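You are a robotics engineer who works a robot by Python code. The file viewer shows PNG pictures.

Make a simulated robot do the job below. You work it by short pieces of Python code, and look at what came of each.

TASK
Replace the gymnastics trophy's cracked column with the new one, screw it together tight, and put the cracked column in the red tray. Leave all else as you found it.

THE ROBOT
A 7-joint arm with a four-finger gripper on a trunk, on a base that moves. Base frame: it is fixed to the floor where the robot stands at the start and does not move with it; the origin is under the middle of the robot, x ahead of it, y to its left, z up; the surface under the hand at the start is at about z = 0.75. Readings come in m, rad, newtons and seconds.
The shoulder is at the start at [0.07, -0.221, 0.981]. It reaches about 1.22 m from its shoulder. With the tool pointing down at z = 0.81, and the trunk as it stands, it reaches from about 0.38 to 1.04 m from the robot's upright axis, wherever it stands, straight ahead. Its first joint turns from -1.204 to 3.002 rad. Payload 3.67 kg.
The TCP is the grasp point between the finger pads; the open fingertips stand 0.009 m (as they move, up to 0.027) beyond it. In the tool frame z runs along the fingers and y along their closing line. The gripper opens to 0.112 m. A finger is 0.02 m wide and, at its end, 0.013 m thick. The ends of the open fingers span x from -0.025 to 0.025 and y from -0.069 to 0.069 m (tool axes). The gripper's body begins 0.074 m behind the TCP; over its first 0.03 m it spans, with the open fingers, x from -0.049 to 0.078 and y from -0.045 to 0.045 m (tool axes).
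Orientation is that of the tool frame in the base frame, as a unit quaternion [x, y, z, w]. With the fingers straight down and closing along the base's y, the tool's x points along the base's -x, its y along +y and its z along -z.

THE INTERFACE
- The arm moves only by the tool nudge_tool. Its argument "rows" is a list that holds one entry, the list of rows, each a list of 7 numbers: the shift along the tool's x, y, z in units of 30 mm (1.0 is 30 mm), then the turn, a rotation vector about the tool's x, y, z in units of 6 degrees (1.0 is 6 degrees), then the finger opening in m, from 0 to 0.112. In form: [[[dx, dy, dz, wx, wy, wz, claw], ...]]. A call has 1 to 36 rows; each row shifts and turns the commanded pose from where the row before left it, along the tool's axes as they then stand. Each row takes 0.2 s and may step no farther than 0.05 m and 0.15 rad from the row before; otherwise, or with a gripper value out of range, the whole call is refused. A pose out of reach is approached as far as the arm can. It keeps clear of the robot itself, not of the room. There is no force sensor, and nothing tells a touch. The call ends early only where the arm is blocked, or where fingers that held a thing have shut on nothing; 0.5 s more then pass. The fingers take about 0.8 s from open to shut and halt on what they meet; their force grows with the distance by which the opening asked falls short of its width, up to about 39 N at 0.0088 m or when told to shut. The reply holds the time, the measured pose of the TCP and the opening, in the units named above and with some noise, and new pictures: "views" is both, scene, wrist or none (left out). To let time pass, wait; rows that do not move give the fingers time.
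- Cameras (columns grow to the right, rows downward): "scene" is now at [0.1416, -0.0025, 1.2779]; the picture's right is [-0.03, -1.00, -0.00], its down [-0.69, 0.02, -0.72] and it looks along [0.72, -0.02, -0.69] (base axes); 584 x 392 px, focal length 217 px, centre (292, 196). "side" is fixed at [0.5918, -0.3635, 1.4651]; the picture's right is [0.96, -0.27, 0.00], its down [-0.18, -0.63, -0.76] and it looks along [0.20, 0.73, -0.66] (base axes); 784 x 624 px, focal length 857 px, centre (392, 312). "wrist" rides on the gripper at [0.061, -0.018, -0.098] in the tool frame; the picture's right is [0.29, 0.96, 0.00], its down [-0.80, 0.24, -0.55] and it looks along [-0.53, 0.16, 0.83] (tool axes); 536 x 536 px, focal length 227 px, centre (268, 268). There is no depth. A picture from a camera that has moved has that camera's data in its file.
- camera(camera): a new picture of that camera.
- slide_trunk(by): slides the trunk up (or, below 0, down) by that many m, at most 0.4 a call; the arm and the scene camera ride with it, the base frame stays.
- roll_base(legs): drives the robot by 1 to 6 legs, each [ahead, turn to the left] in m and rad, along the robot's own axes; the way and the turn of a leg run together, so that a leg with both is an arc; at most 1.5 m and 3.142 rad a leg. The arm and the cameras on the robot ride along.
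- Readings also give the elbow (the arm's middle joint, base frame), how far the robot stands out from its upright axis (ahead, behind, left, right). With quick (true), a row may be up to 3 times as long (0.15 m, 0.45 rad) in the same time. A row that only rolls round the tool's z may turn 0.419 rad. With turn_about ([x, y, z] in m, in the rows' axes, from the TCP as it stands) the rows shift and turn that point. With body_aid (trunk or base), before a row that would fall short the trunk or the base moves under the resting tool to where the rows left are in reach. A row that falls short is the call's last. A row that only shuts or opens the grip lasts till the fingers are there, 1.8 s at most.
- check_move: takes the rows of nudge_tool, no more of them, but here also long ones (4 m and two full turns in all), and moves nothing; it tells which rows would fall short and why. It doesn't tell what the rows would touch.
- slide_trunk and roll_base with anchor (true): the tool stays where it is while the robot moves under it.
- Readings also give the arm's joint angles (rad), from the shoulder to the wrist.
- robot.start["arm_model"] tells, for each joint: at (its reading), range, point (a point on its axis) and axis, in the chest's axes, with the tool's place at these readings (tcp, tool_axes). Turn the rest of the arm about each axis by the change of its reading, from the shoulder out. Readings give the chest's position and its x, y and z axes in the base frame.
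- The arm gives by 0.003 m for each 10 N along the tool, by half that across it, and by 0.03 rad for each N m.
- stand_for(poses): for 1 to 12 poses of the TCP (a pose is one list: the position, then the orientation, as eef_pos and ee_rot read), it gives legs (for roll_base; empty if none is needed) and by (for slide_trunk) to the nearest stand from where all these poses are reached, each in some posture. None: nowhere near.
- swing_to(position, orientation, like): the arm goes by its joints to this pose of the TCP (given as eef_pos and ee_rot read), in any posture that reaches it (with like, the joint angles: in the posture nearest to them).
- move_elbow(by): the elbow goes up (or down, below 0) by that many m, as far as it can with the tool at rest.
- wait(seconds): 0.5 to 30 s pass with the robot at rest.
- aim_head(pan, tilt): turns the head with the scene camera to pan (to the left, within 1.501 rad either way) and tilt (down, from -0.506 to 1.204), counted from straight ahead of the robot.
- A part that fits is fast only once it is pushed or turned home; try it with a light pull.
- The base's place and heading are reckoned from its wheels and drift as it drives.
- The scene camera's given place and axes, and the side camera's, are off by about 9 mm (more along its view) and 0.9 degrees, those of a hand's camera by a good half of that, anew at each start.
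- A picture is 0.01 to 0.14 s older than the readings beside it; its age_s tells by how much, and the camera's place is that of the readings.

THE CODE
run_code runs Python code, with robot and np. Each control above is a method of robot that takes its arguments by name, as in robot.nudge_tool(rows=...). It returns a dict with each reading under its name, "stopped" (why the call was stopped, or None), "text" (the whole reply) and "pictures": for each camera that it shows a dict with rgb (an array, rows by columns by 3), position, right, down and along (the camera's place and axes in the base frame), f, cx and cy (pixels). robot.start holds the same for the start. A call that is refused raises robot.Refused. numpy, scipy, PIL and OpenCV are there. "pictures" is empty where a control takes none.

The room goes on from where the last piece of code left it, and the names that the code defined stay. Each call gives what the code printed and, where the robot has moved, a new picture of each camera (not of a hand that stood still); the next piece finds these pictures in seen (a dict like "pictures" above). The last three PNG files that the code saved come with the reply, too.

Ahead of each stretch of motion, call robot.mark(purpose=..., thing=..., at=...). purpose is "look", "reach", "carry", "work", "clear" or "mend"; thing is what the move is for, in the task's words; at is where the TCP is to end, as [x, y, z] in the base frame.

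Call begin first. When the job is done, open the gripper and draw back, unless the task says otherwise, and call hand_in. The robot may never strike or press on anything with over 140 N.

Request:
begin()

```text
The code runs in /workdir/runs/start0.
clock: 0.0
eef_pos: [0.5527, 0.1239, 1.0336]
ee_rot: [0.0, 1.0, 0.0, 0.0]
gripper_width: 0.1121
joint angles: [2.88, -0.07, 0.675, 1.871, -0.127, -1.026, 0.737]
elbow: [0.2314, -0.162, 1.4727]
trunk travel left (down, up): [-0.429, 0.411]
robot x, y, heading: [0.0012, -0.0014, -0.002]
stands out: [0.62, 0.28, 0.3, 0.3]
chest position: [-0.0007, 0.0007, 0.9807]
chest axes: [[1.0, 0.0, -0.0001], [0.0, 1.0, 0.0001], [0.0001, -0.0001, 1.0]]
head pan, tilt: [-0.026, 0.764]
at 0 s; pictures: scene, wrist, side
```

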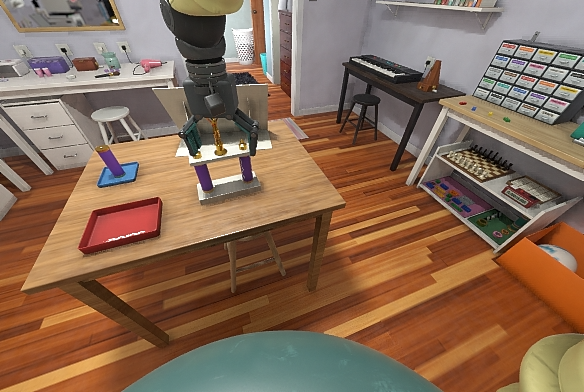

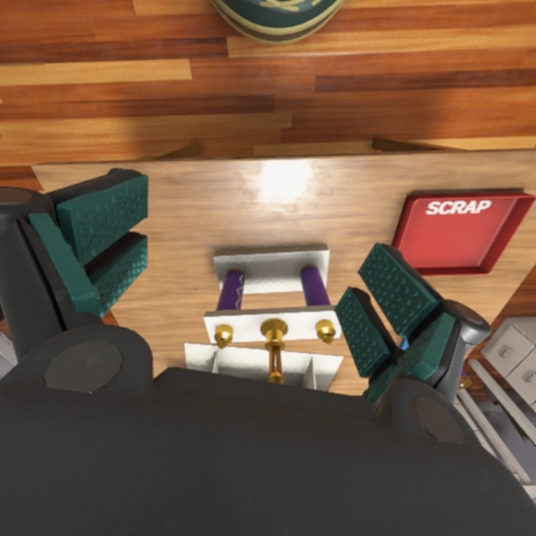

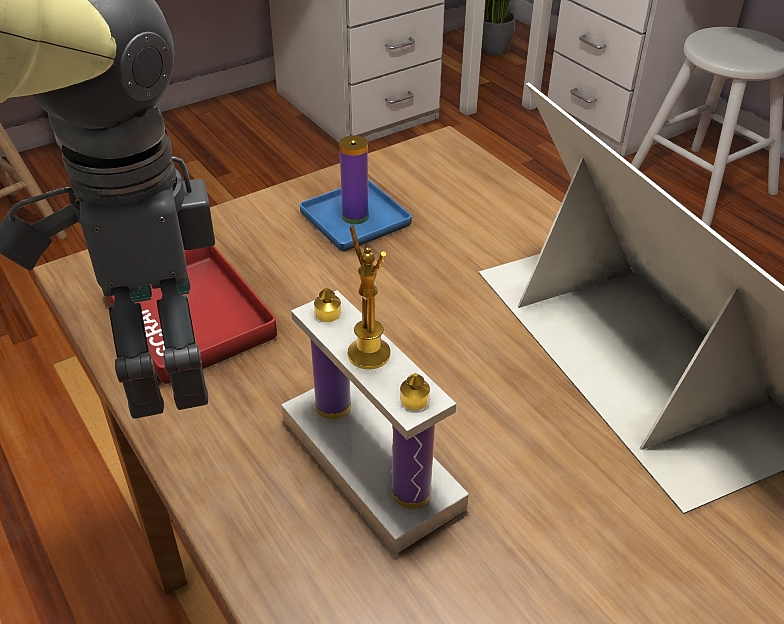

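```python
from PIL import Image
import json
st=robot.start
print({k:v for k,v in st.items() if k not in('pictures','text')})
for k,p in st['pictures'].items():
    print(k,{a:b for a,b in p.items() if a!='rgb'})
def crop(p,box,s,name):
    im=Image.fromarray(np.asarray(p['rgb']).astype(np.uint8)).crop(box)
    im=im.resize((im.width*s,im.height*s),Image.LANCZOS); im.save(name)
P=st['pictures']
crop(P['side'],(260,210,500,570),4,'a.png')
crop(P['scene'],(60,90,300,270),5,'b.png')
crop(P['wrist'],(170,220,370,400),5,'c.png')
```

```text
{'stopped': None, 'clock': 0.0, 'eef_pos': [0.5527, 0.1239, 1.0336], 'ee_rot': [0.0, 1.0, 0.0, 0.0], 'gripper_width': 0.1121, 'joint angles': [2.88, -0.07, 0.675, 1.871, -0.127, -1.026, 0.737], 'elbow': [0.2314, -0.162, 1.4727], 'trunk travel left (down, up)': [-0.429, 0.411], 'robot x, y, heading': [0.0012, -0.0014, -0.002], 'stands out': [0.62, 0.28, 0.3, 0.3], 'chest position': [-0.0007, 0.0007, 0.9807], 'chest axes': [[1.0, 0.0, -0.0001], [0.0, 1.0, 0.0001], [0.0001, -0.0001, 1.0]], 'head pan, tilt': [-0.026, 0.764], 'arm_model': {'at': [2.87997, -0.06964, 0.67509, 1.87152, -0.12811, -1.02556, 0.73688], 'range': [[-1.15192, 2.96706], [-0.40143, 2.56563], [-2.56563, 2.56563], [0.03491, 2.51327], [-2.86234, 2.86234], [-2.00713, 2.00713], [-3.00197, 3.00197]], 'point': [[0.0699, -0.136, 0.0001], [0.0699, -0.2214, 0.0001], [0.1101, -0.2105, 0.1505], [0.2311, -0.1623, 0.4923], [0.3454, -0.0648, 0.4437], [0.5521, 0.1228, 0.2745], [0.5521, 0.1228, 0.2195]], 'axis': [[0.0, -1.0, 0.0001], [0.966, 0.0, -0.2585], [0.2579, 0.0697, 0.9637], [-0.6178, 0.7787, 0.109], [0.6331, 0.5749, -0.5184], [0.6723, -0.7402, 0.0002], [0.0003, 0.0, -1.0]], 'slides': [False, False, False, False, False, False, False], 'tcp': [0.5521, 0.1228, 0.053], 'tool_axes': [[-1.0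, -0.0006, -0.0003], [-0.0006, 1.0, 0.0], [0.0003, 0.0, -1.0]]}}
scene {'position': array([ 0.1416, -0.0025,  1.2779]), 'right': array([-2.630e-02, -9.997e-01, -1.000e-04]), 'down': array([-0.6923,  0.0183, -0.7213]), 'along': array([ 0.7211, -0.0189, -0.6926]), 'f': 216.9, 'cx': 292.0, 'cy': 196.0, 'age_s': 0.02}
wrist {'position': array([0.4919, 0.1067, 1.1327]), 'right': array([-0.2893,  0.9572,  0.0014]), 'down': array([0.7967, 0.24  , 0.5546]), 'along': array([ 0.5306,  0.1616, -0.832 ]), 'f': 226.7, 'cx': 268.0, 'cy': 268.0, 'age_s': 0.043}
side {'position': array([ 0.5918, -0.3635,  1.4651]), 'right': array([ 0.9628, -0.27  ,  0.    ]), 'down': array([-0.177 , -0.6309, -0.7554]), 'along': array([ 0.204 ,  0.7273, -0.6553]), 'f': 857.2, 'cx': 392.0, 'cy': 312.0, 'age_s': 0.032}
at 0 s; pictures: a.png, b.png, c.png
```

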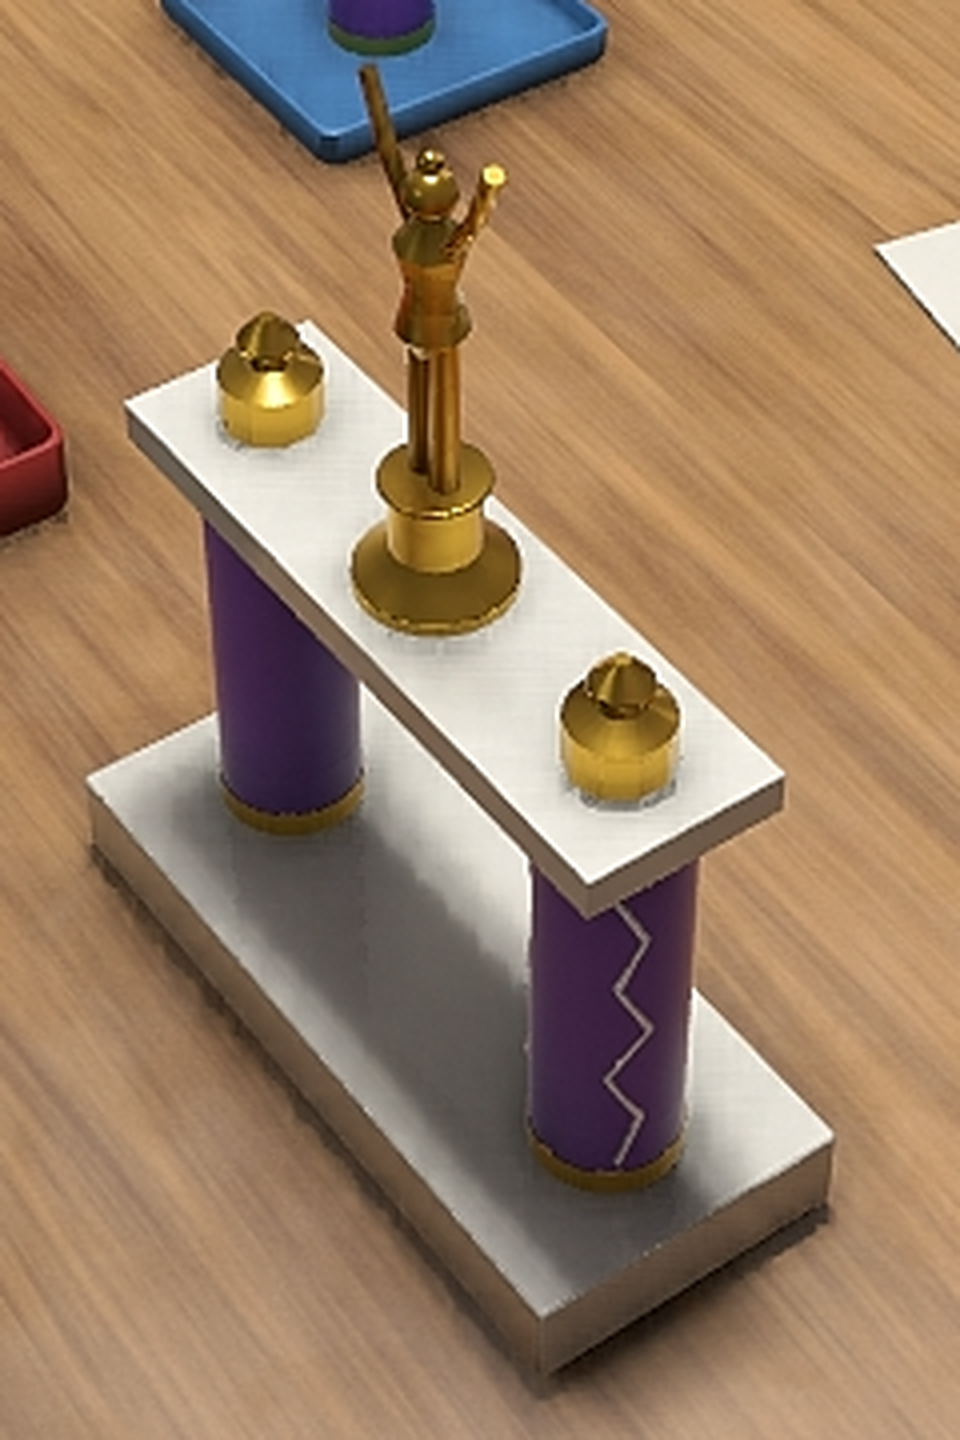

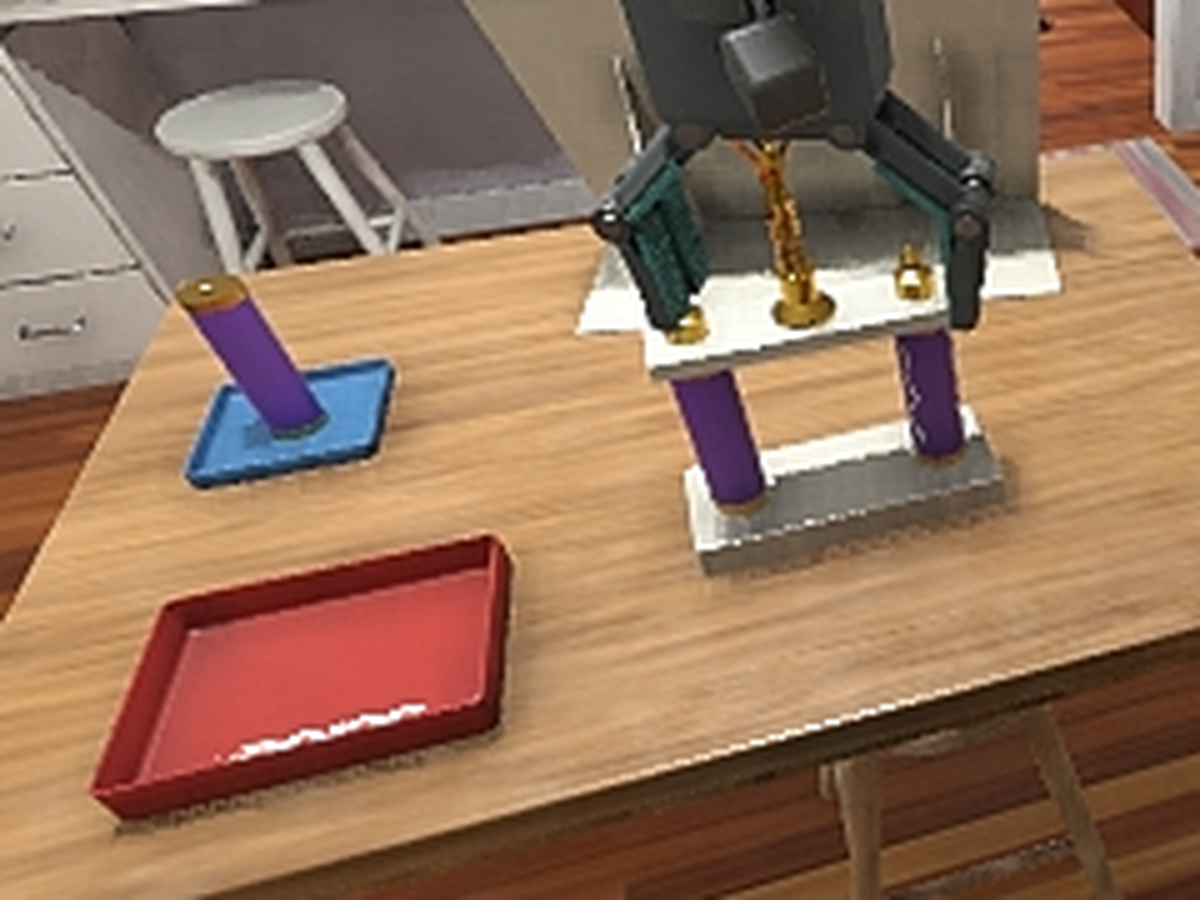

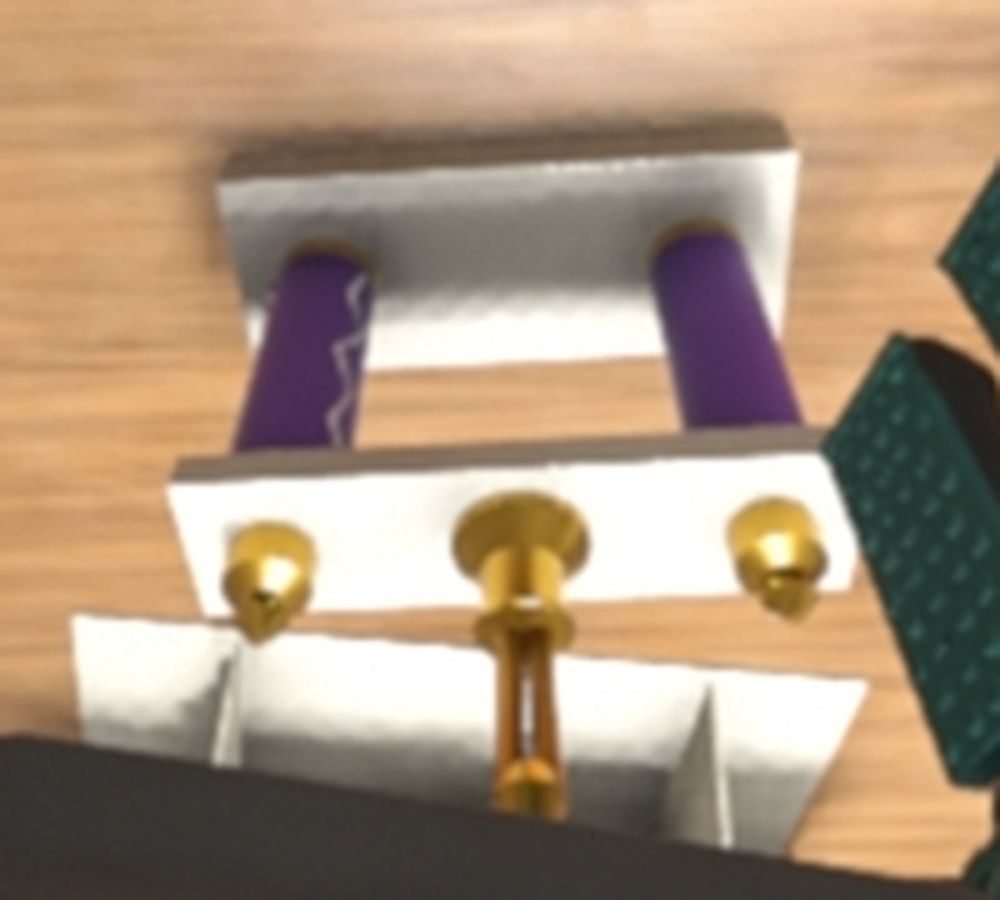

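```python
crop(P['side'],(290,120,430,260),7,'a.png')
crop(P['side'],(460,60,784,530),3,'b.png')
crop(P['scene'],(0,0,584,392),3,'c.png')
```

```text
at 0 s; pictures: a.png, b.png, c.png
```

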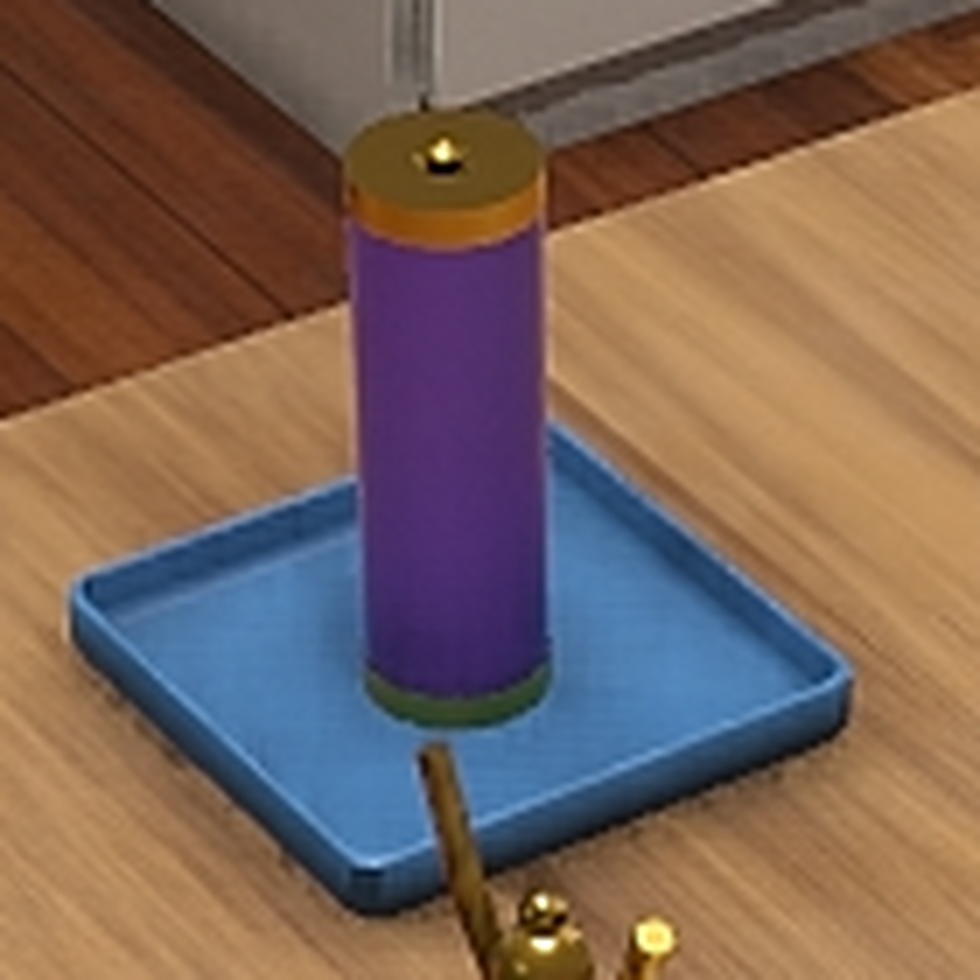

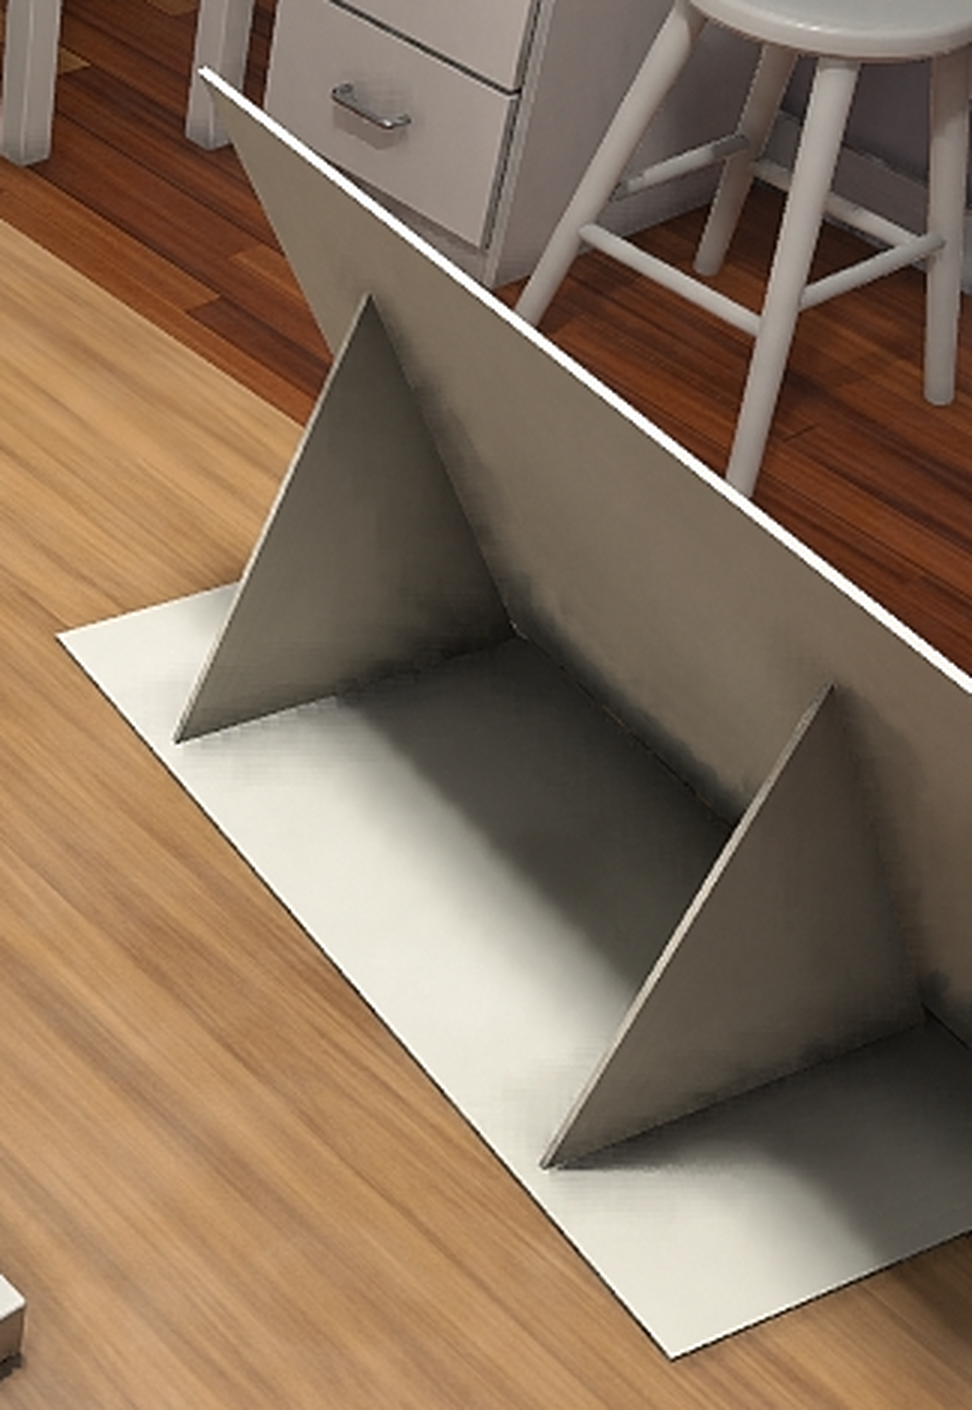

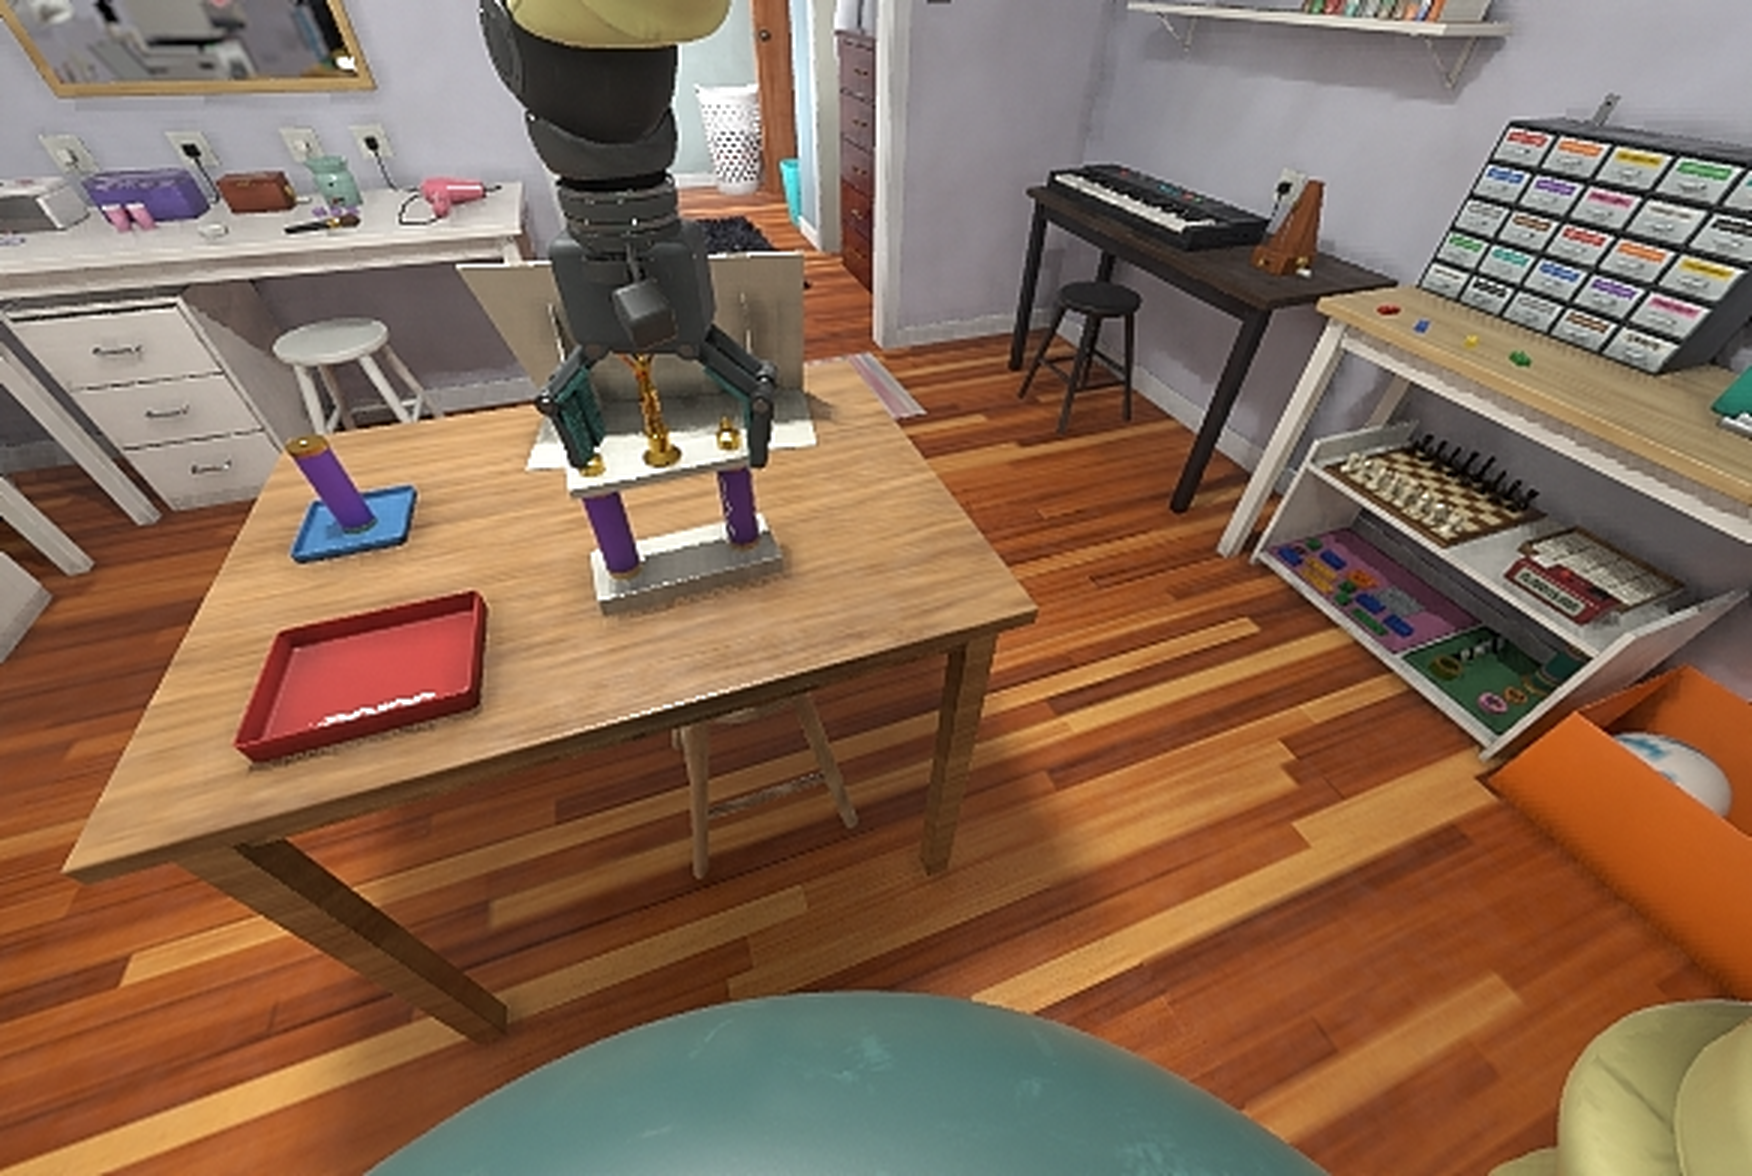

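```python
from scipy.spatial.transform import Rotation as Rot
from scipy.optimize import least_squares
import cv2, time
np.set_printoptions(precision=4,suppress=True,linewidth=160)
def avg(cam,n=6):
    ps=[robot.camera(camera=cam) for i in range(n)]
    q=[p['pictures'][cam] for p in ps]
    o=dict(q[0]); o['rgb']=np.mean([np.asarray(p['rgb'],float) for p in q],0)
    for k in('position','right','down','along'): o[k]=np.mean([p[k] for p in q],0)
    if 'eef_pos' in ps[0]:
        o['eef']=np.mean([p['eef_pos'] for p in ps],0); o['rot']=Rot.from_quat([p['ee_rot'] for p in ps]).mean()
        o['sd']=np.std([p['eef_pos'] for p in ps],0)
    o['keys']=list(ps[0].keys())
    return o
t=time.time()
V0={c:avg(c) for c in('scene','side','wrist')}
print(time.time()-t)
for c in V0: print({a:b for a,b in V0[c].items() if a!='rgb'})
def ray(p,uv):
    d=p['along']+p['right']*(uv[0]-p['cx'])/p['f']+p['down']*(uv[1]-p['cy'])/p['f']
    return np.array(p['position']),d/np.linalg.norm(d)
def proj(p,X):
    d=np.asarray(X)-p['position']; z=d@p['along']
    return np.stack([p['cx']+p['f']*(d@p['right'])/z,p['cy']+p['f']*(d@p['down'])/z],-1)
def tri(obs):
    A=np.zeros((3,3));b=np.zeros(3)
    for p,uv in obs:
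        o,d=ray(p,uv);M=np.eye(3)-np.outer(d,d);A+=M;b+=M@o
    X=np.linalg.solve(A,b)
    return X,[np.round(proj(p,X)-uv,1) for p,uv in obs]
def onz(p,uv,z):
    o,d=ray(p,uv);return o+d*(z-o[2])/d[2]
S,W,H=V0['side'],V0['wrist'],V0['scene']
print('plate near -y',tri([(S,(407.25,431.25)),(W,(203.4,316.8))]))
print('plate far -y',tri([(S,(456.25,403.25)),(W,(210.8,343))]))
print('plate far +y',tri([(S,(336.75,290)),(W,(340,337.4))]))
print('base near -y',tri([(S,(395.25,539)),(W,(213.6,256.8))]))
print('base near +y',tri([(S,(281.75,405)),(W,(329.8,250))]))
print('nutR tip',tri([(S,(415.5,373.5)),(W,(221.6,348.4))]))
print('nutL tip',tri([(S,(327,288)),(W,(329.4,344))]))
print('new col top',tri([(S,(353.5,142.6)),(H,(102.4,148.4))]))
crop(S,(260,210,500,570),4,'a.png')
crop(H,(170,100,280,215),9,'b.png')
crop(W,(190,230,350,390),7,'c.png')
```

```text
7.821435213088989
{'position': array([ 0.1416, -0.0025,  1.2779]), 'right': array([-0.0263, -0.9997, -0.0001]), 'down': array([-0.6923,  0.0183, -0.7213]), 'along': array([ 0.7211, -0.0189, -0.6926]), 'f': 216.9, 'cx': 292.0, 'cy': 196.0, 'age_s': 0.02, 'keys': ['stopped', 'text', 'taken', 'pictures']}
{'position': array([ 0.5918, -0.3635,  1.4651]), 'right': array([ 0.9628, -0.27  ,  0.    ]), 'down': array([-0.177 , -0.6309, -0.7554]), 'along': array([ 0.204 ,  0.7273, -0.6553]), 'f': 857.2, 'cx': 392.0, 'cy': 312.0, 'age_s': 0.032, 'keys': ['stopped', 'text', 'taken', 'pictures']}
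{'position': array([0.4919, 0.1067, 1.1327]), 'right': array([-0.2893,  0.9572,  0.0014]), 'down': array([0.7967, 0.24  , 0.5546]), 'along': array([ 0.5306,  0.1616, -0.832 ]), 'f': 226.7, 'cx': 268.0, 'cy': 268.0, 'age_s': 0.043, 'keys': ['stopped', 'text', 'taken', 'pictures']}
plate near -y (array([0.7311, 0.0901, 0.9183]), [array([-1.3,  3. ]), array([0.6, 1.9])])
plate far -y (array([0.7807, 0.1081, 0.9194]), [array([-1.,  3.]), array([0.6, 1.8])])
plate far +y (array([0.7161, 0.285 , 0.9189]), [array([-0.3,  3.4]), array([1.4, 2.2])])
base near -y (array([0.7169, 0.0758, 0.7909]), [array([-1.3,  1.8]), array([0.3, 1.1])])
base near +y (array([0.6452, 0.2653, 0.7935]), [array([-1.5,  2.5]), array([0.5, 1.7])])
nutR tip (array([0.748 , 0.1233, 0.9492]), [array([-1. ,  3.5]), array([0.9, 2.3])])
nutL tip (array([0.7008, 0.2537, 0.949 ]), [array([-0.4,  4. ]), array([1.7, 2.7])])
new col top (array([0.8197, 0.642 , 0.8748]), [array([0.1, 1. ]), array([-0.4, -0.3])])
at 0 s; pictures: a.png, b.png, c.png
```

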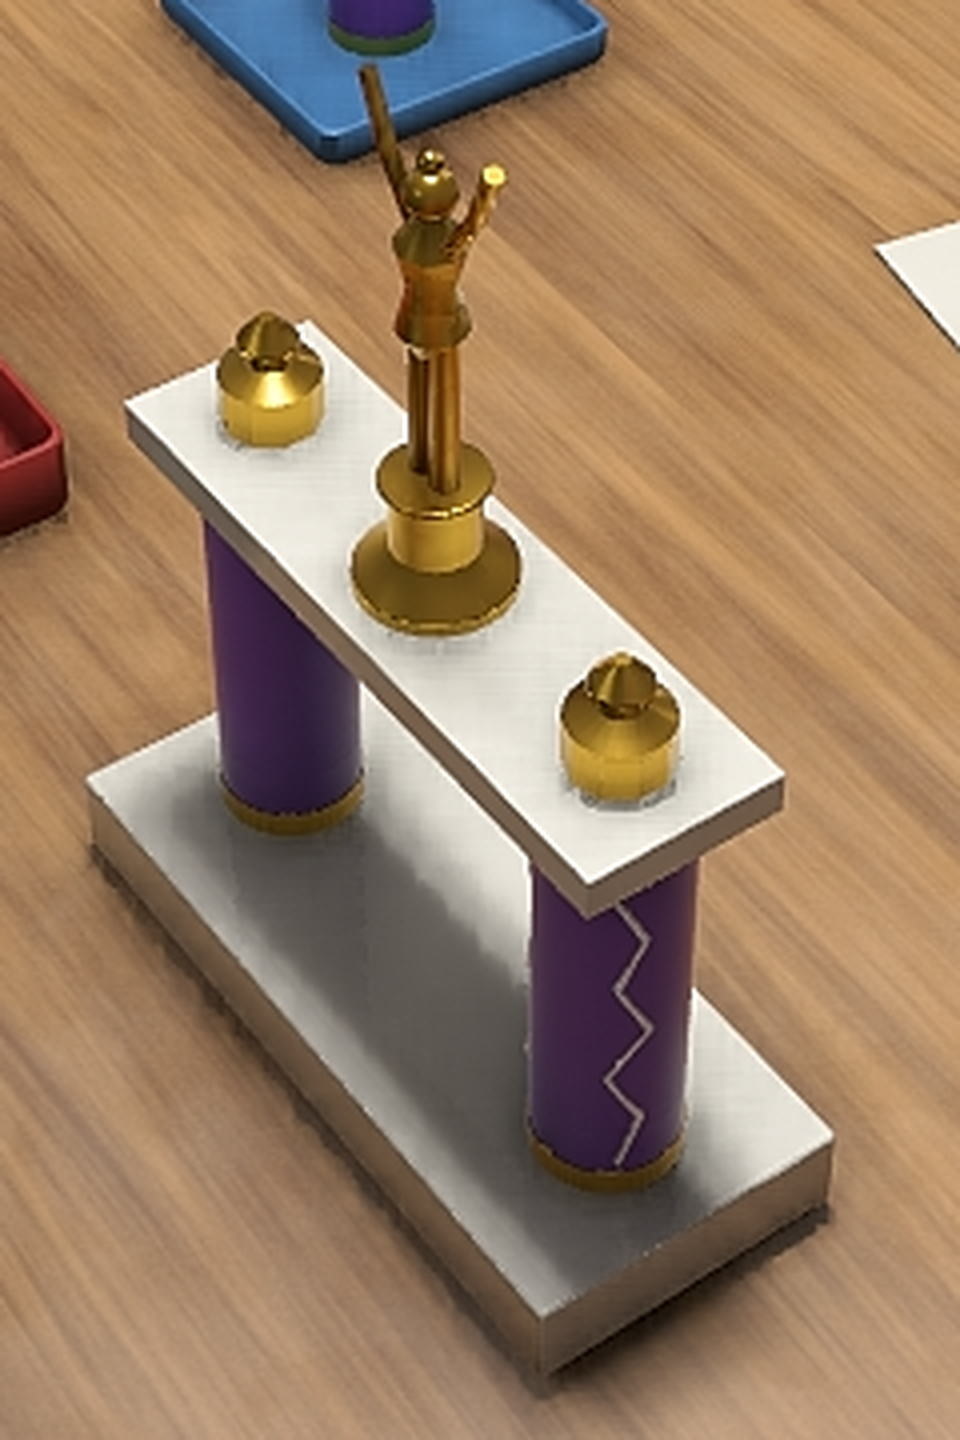

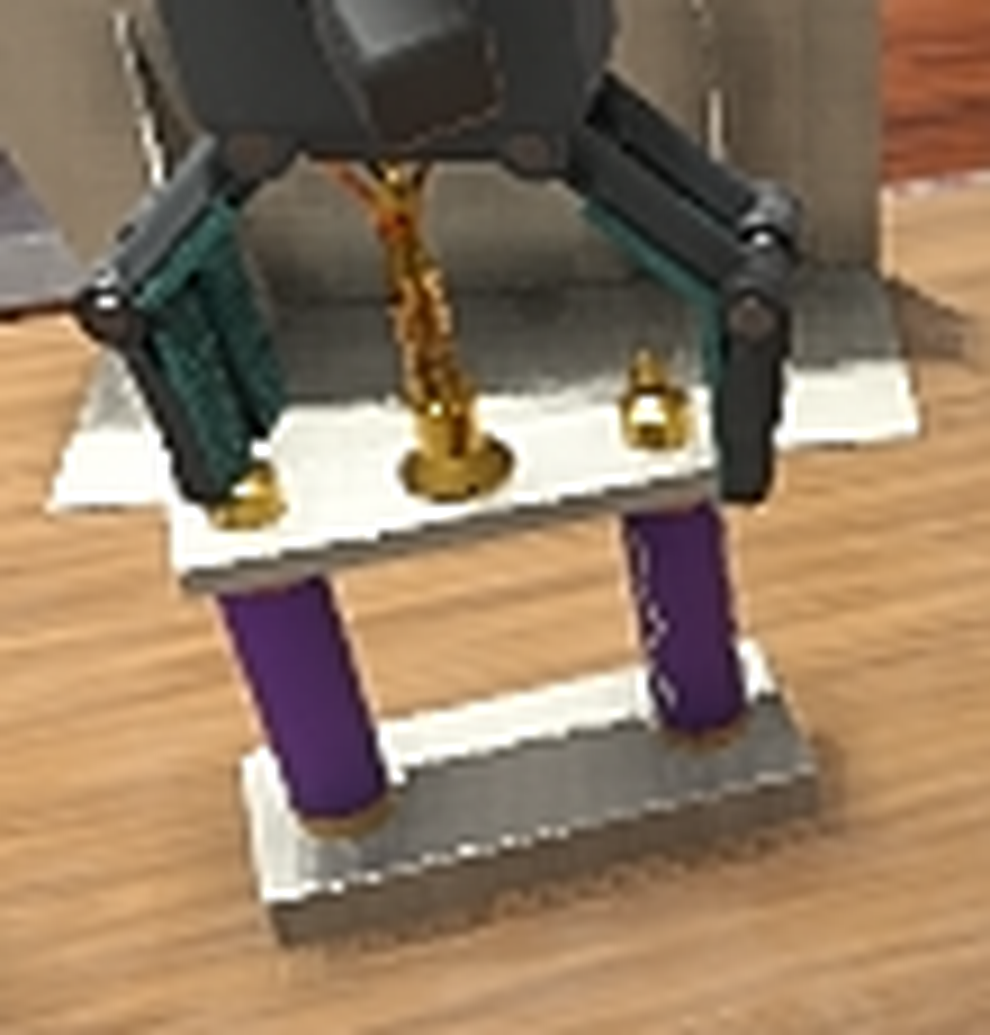

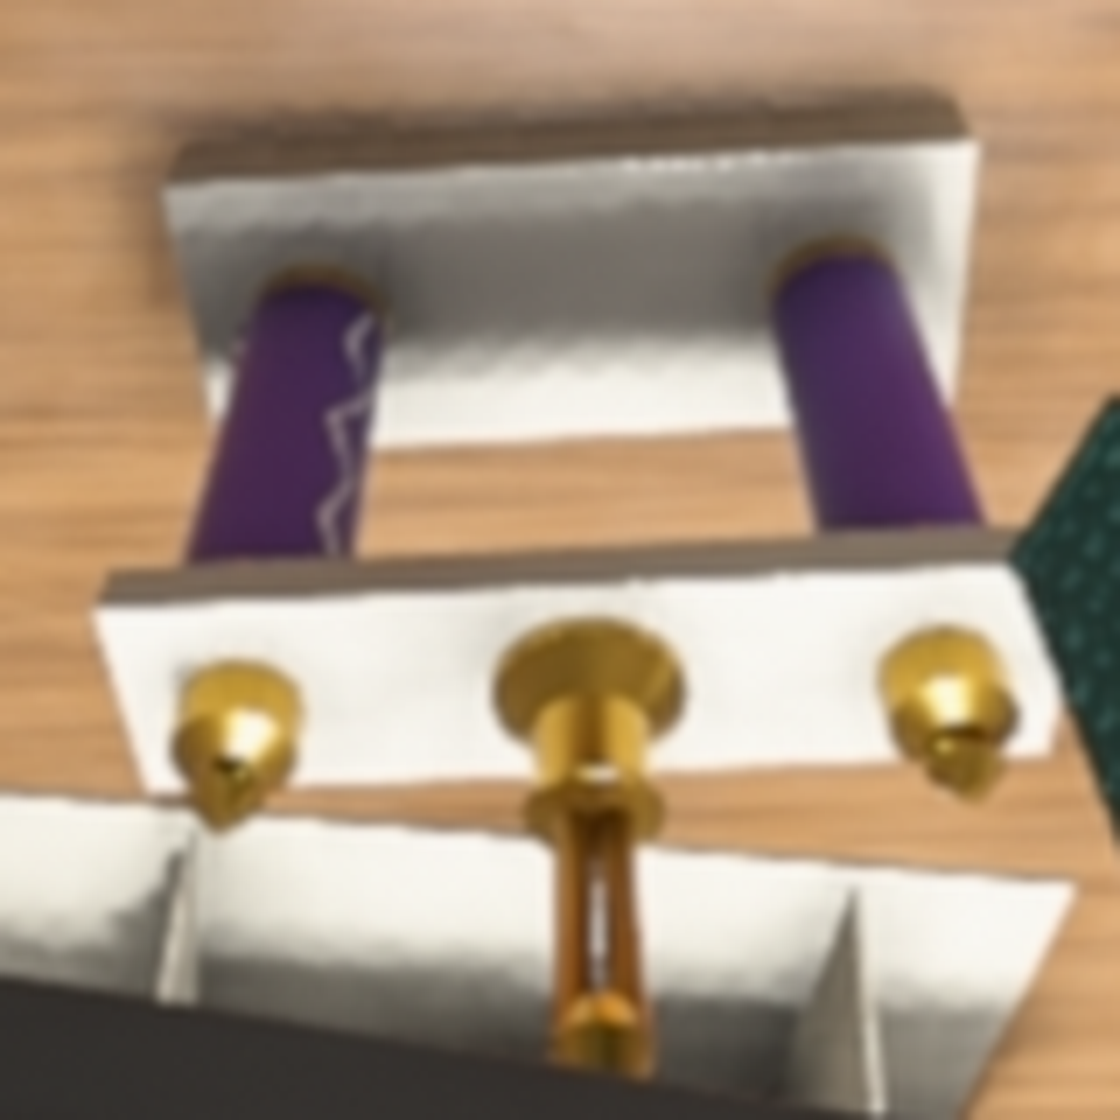

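```python
from PIL import ImageDraw
def montage(items,name,r=10,s=14,cols=5):
    n=len(items);rows=(n+cols-1)//cols;w=2*r*s
    M=Image.new('RGB',(cols*w,rows*w))
    for i,(p,uv,lab) in enumerate(items):
        im=Image.fromarray(np.asarray(p['rgb']).astype(np.uint8))
        t=im.transform((w,w),Image.EXTENT,(uv[0]-r,uv[1]-r,uv[0]+r,uv[1]+r),Image.BICUBIC)
        d=ImageDraw.Draw(t);c=w//2
        for a,b in((-30,-8),(8,30)):
            d.line([(c+a,c),(c+b,c)],fill=(0,255,0));d.line([(c,c+a),(c,c+b)],fill=(0,255,0))
        d.point((c,c),fill=(255,0,0))
        d.text((3,3),'%s %.1f %.1f'%(lab,uv[0],uv[1]),fill=(0,255,255)); d.rectangle([0,0,w-1,w-1],outline=(0,0,0))
        M.paste(t,((i%cols)*w,(i//cols)*w))
    M.save(name)
obs0={
 'S':{'p_nR':(407.25,431.25),'p_fR':(456.25,403.25),'p_fL':(336.75,290),'p_nL':(291.25,310.75),'b_nR':(395.25,539),'b_nL':(281.75,405),'b_fR':(468.75,494.5),
      'tipR':(415.5,373.5),'tipL':(327,288),'t_nL':(33,269),'t_fL':(450,126),'c_nL':(478.7,272),'c_nR':(684,512.3),'c_tL':(527,83.5),'new':(353.5,142.6)},
 'W':{'p_nR':(203.4,316.8),'p_fR':(210.8,343),'p_fL':(340,337.4),'b_nR':(213.6,256.8),'b_nL':(329.8,250),'tipR':(221.6,348.4),'tipL':(329.4,344),'t_nR':(32,165),'c_nR':(184.6,343.2),'c_nL':(343.6,356.4)},
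 'H':{'p_nL':(190,163.5),'b_nL':(199.6,200.5),'b_fL':(197,184.5),'b_nR':(260.6,185),'b_fR':(253.8,171.4),'tipR':(241.8,139),'t_nL':(21,290.7),'t_nR':(345.7,203),'c_nL':(175.5,156.2),'c_nR':(272.2,148.2),'c_tL':(152.3,88.4),'new':(102.4,148.4)}}
C0={'S':S,'W':W,'H':H}
for k,nm in zip('SWH','abc'):
    montage([(C0[k],uv,l) for l,uv in obs0[k].items()],nm+'.png')
```

```text
at 0 s; pictures: a.png, b.png, c.png
```

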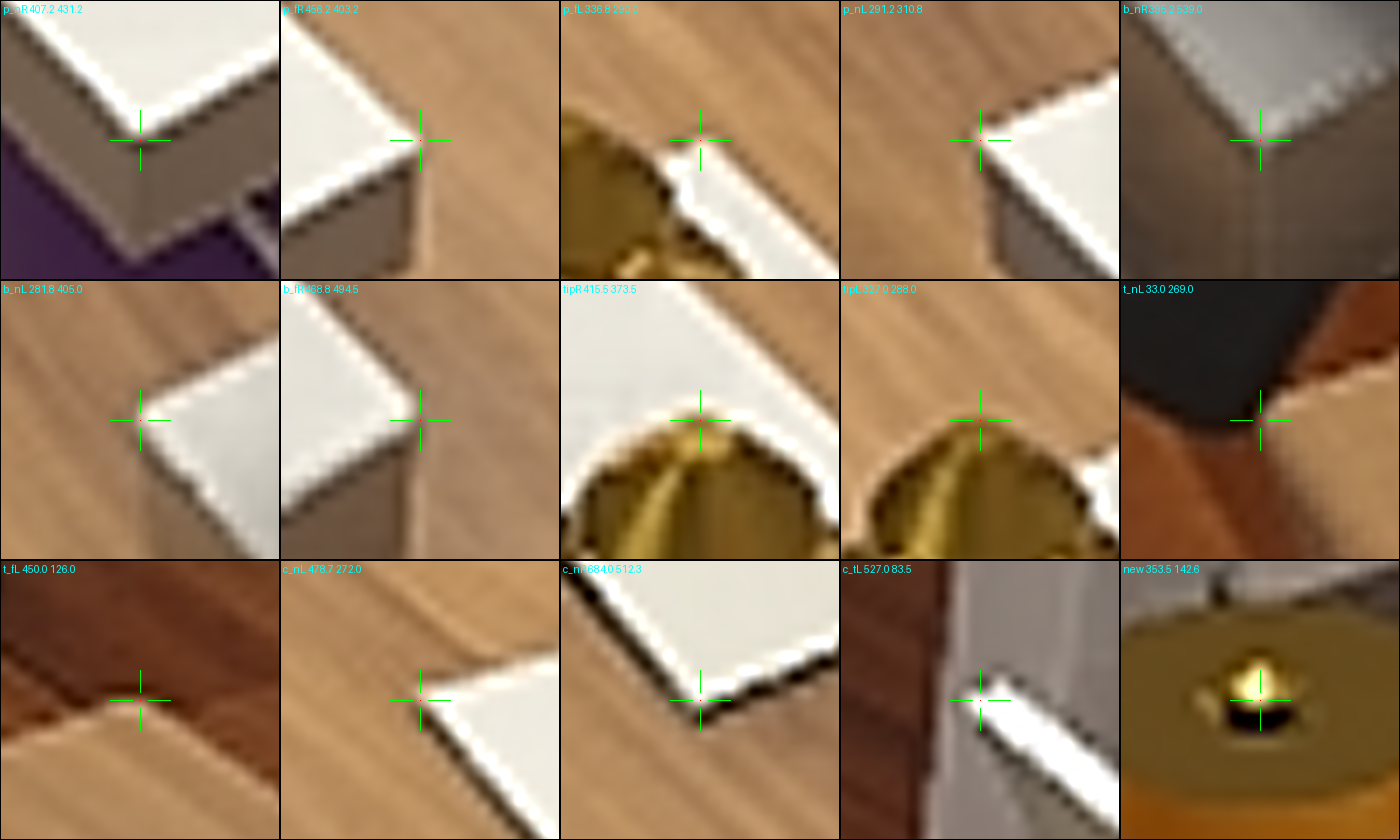

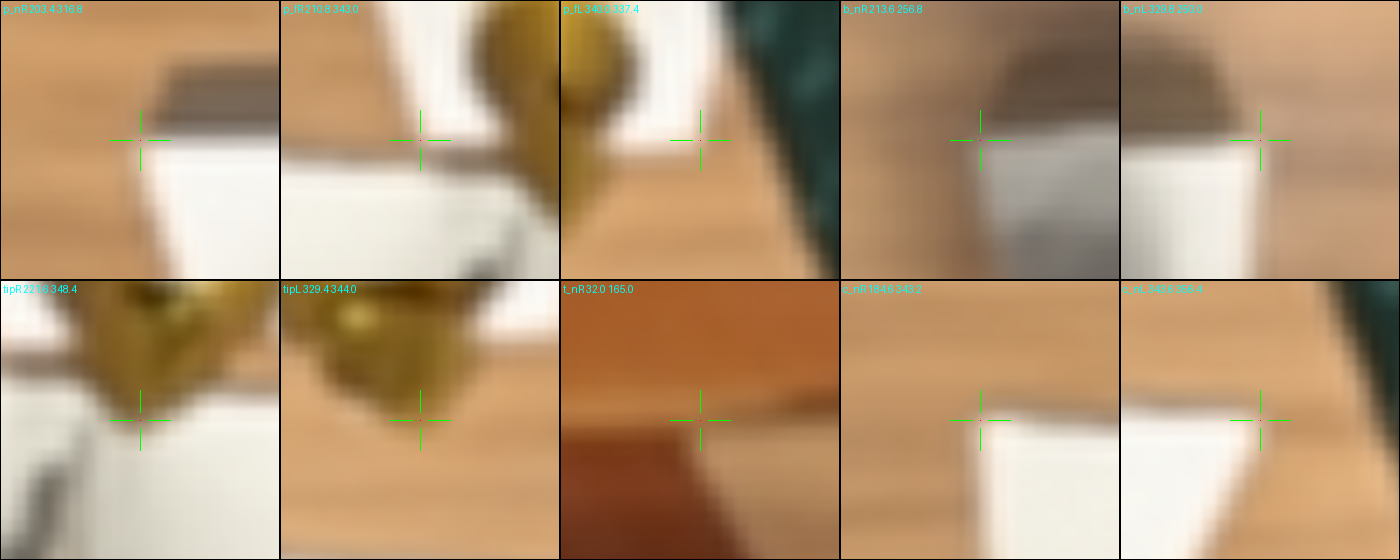

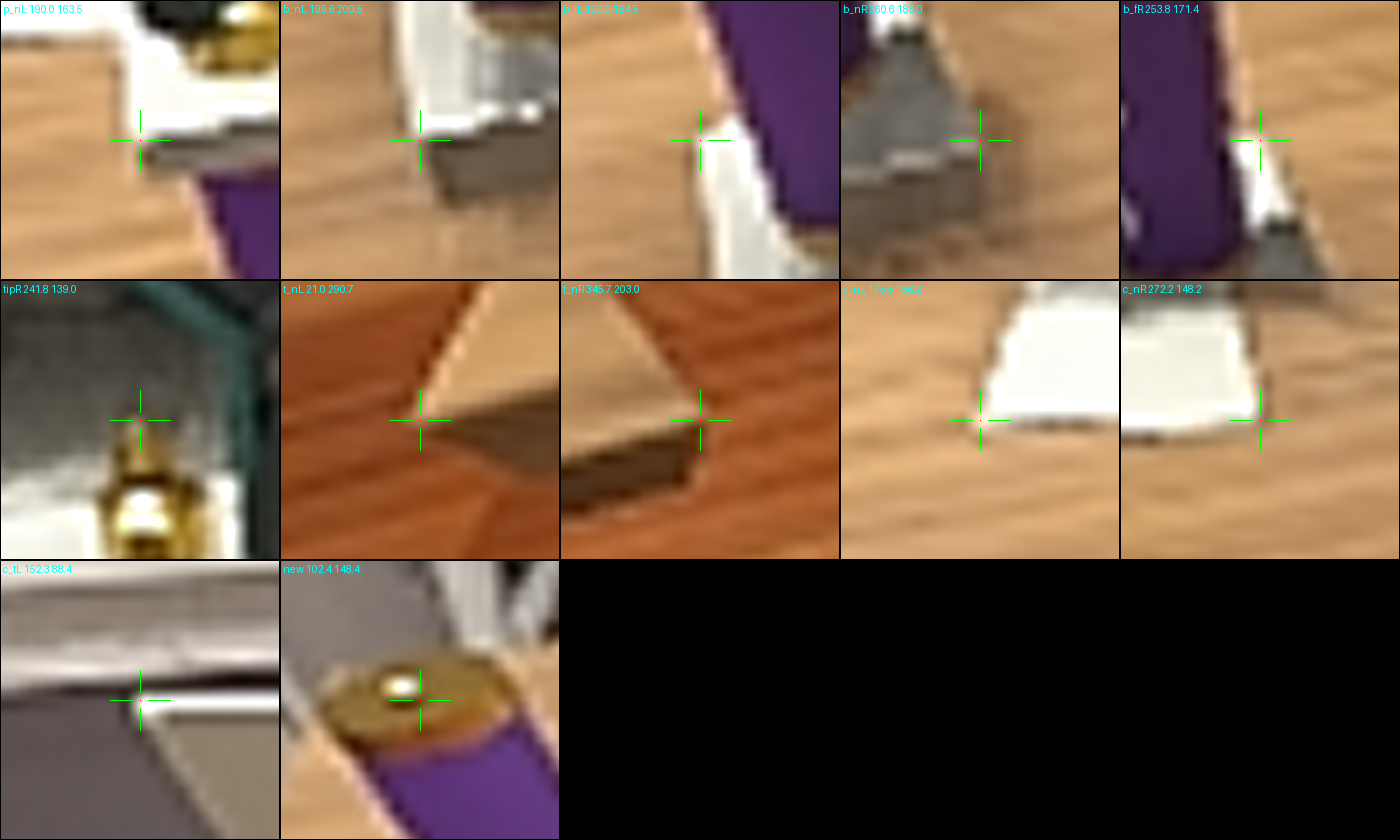

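```python
def T_of(r): return np.array(r['eef_pos']),Rot.from_quat(r['ee_rot'])
p0,R0=T_of(st)
def draw(p,box,s,name,pts=(),lines=(),grid=0):
    im=Image.fromarray(np.asarray(p['rgb']).astype(np.uint8)).crop(box)
    im=im.resize((im.width*s,im.height*s),Image.BICUBIC);d=ImageDraw.Draw(im)
    f=lambda uv:((uv[0]-box[0])*s,(uv[1]-box[1])*s)
    for uv in pts:
        x,y=f(uv);d.line([(x-4,y),(x+4,y)],fill=(255,0,0));d.line([(x,y-4),(x,y+4)],fill=(255,0,0))
    for l in lines: d.line([f(u) for u in l],fill=(0,255,0))
    im.save(name)
tp=np.array([[x,y,0.009] for x in(-.025,-.005,.005,.025) for y in(-.069,-.056,.056,.069)])
X=p0+R0.apply(tp)
draw(W,(0,150,180,350),6,'a.png',proj(W,X))
draw(W,(320,230,500,430),6,'b.png',proj(W,X))
draw(S,(80,260,230,430),7,'c.png',proj(S,X))
```

```text
at 0 s; pictures: a.png, b.png, c.png
```

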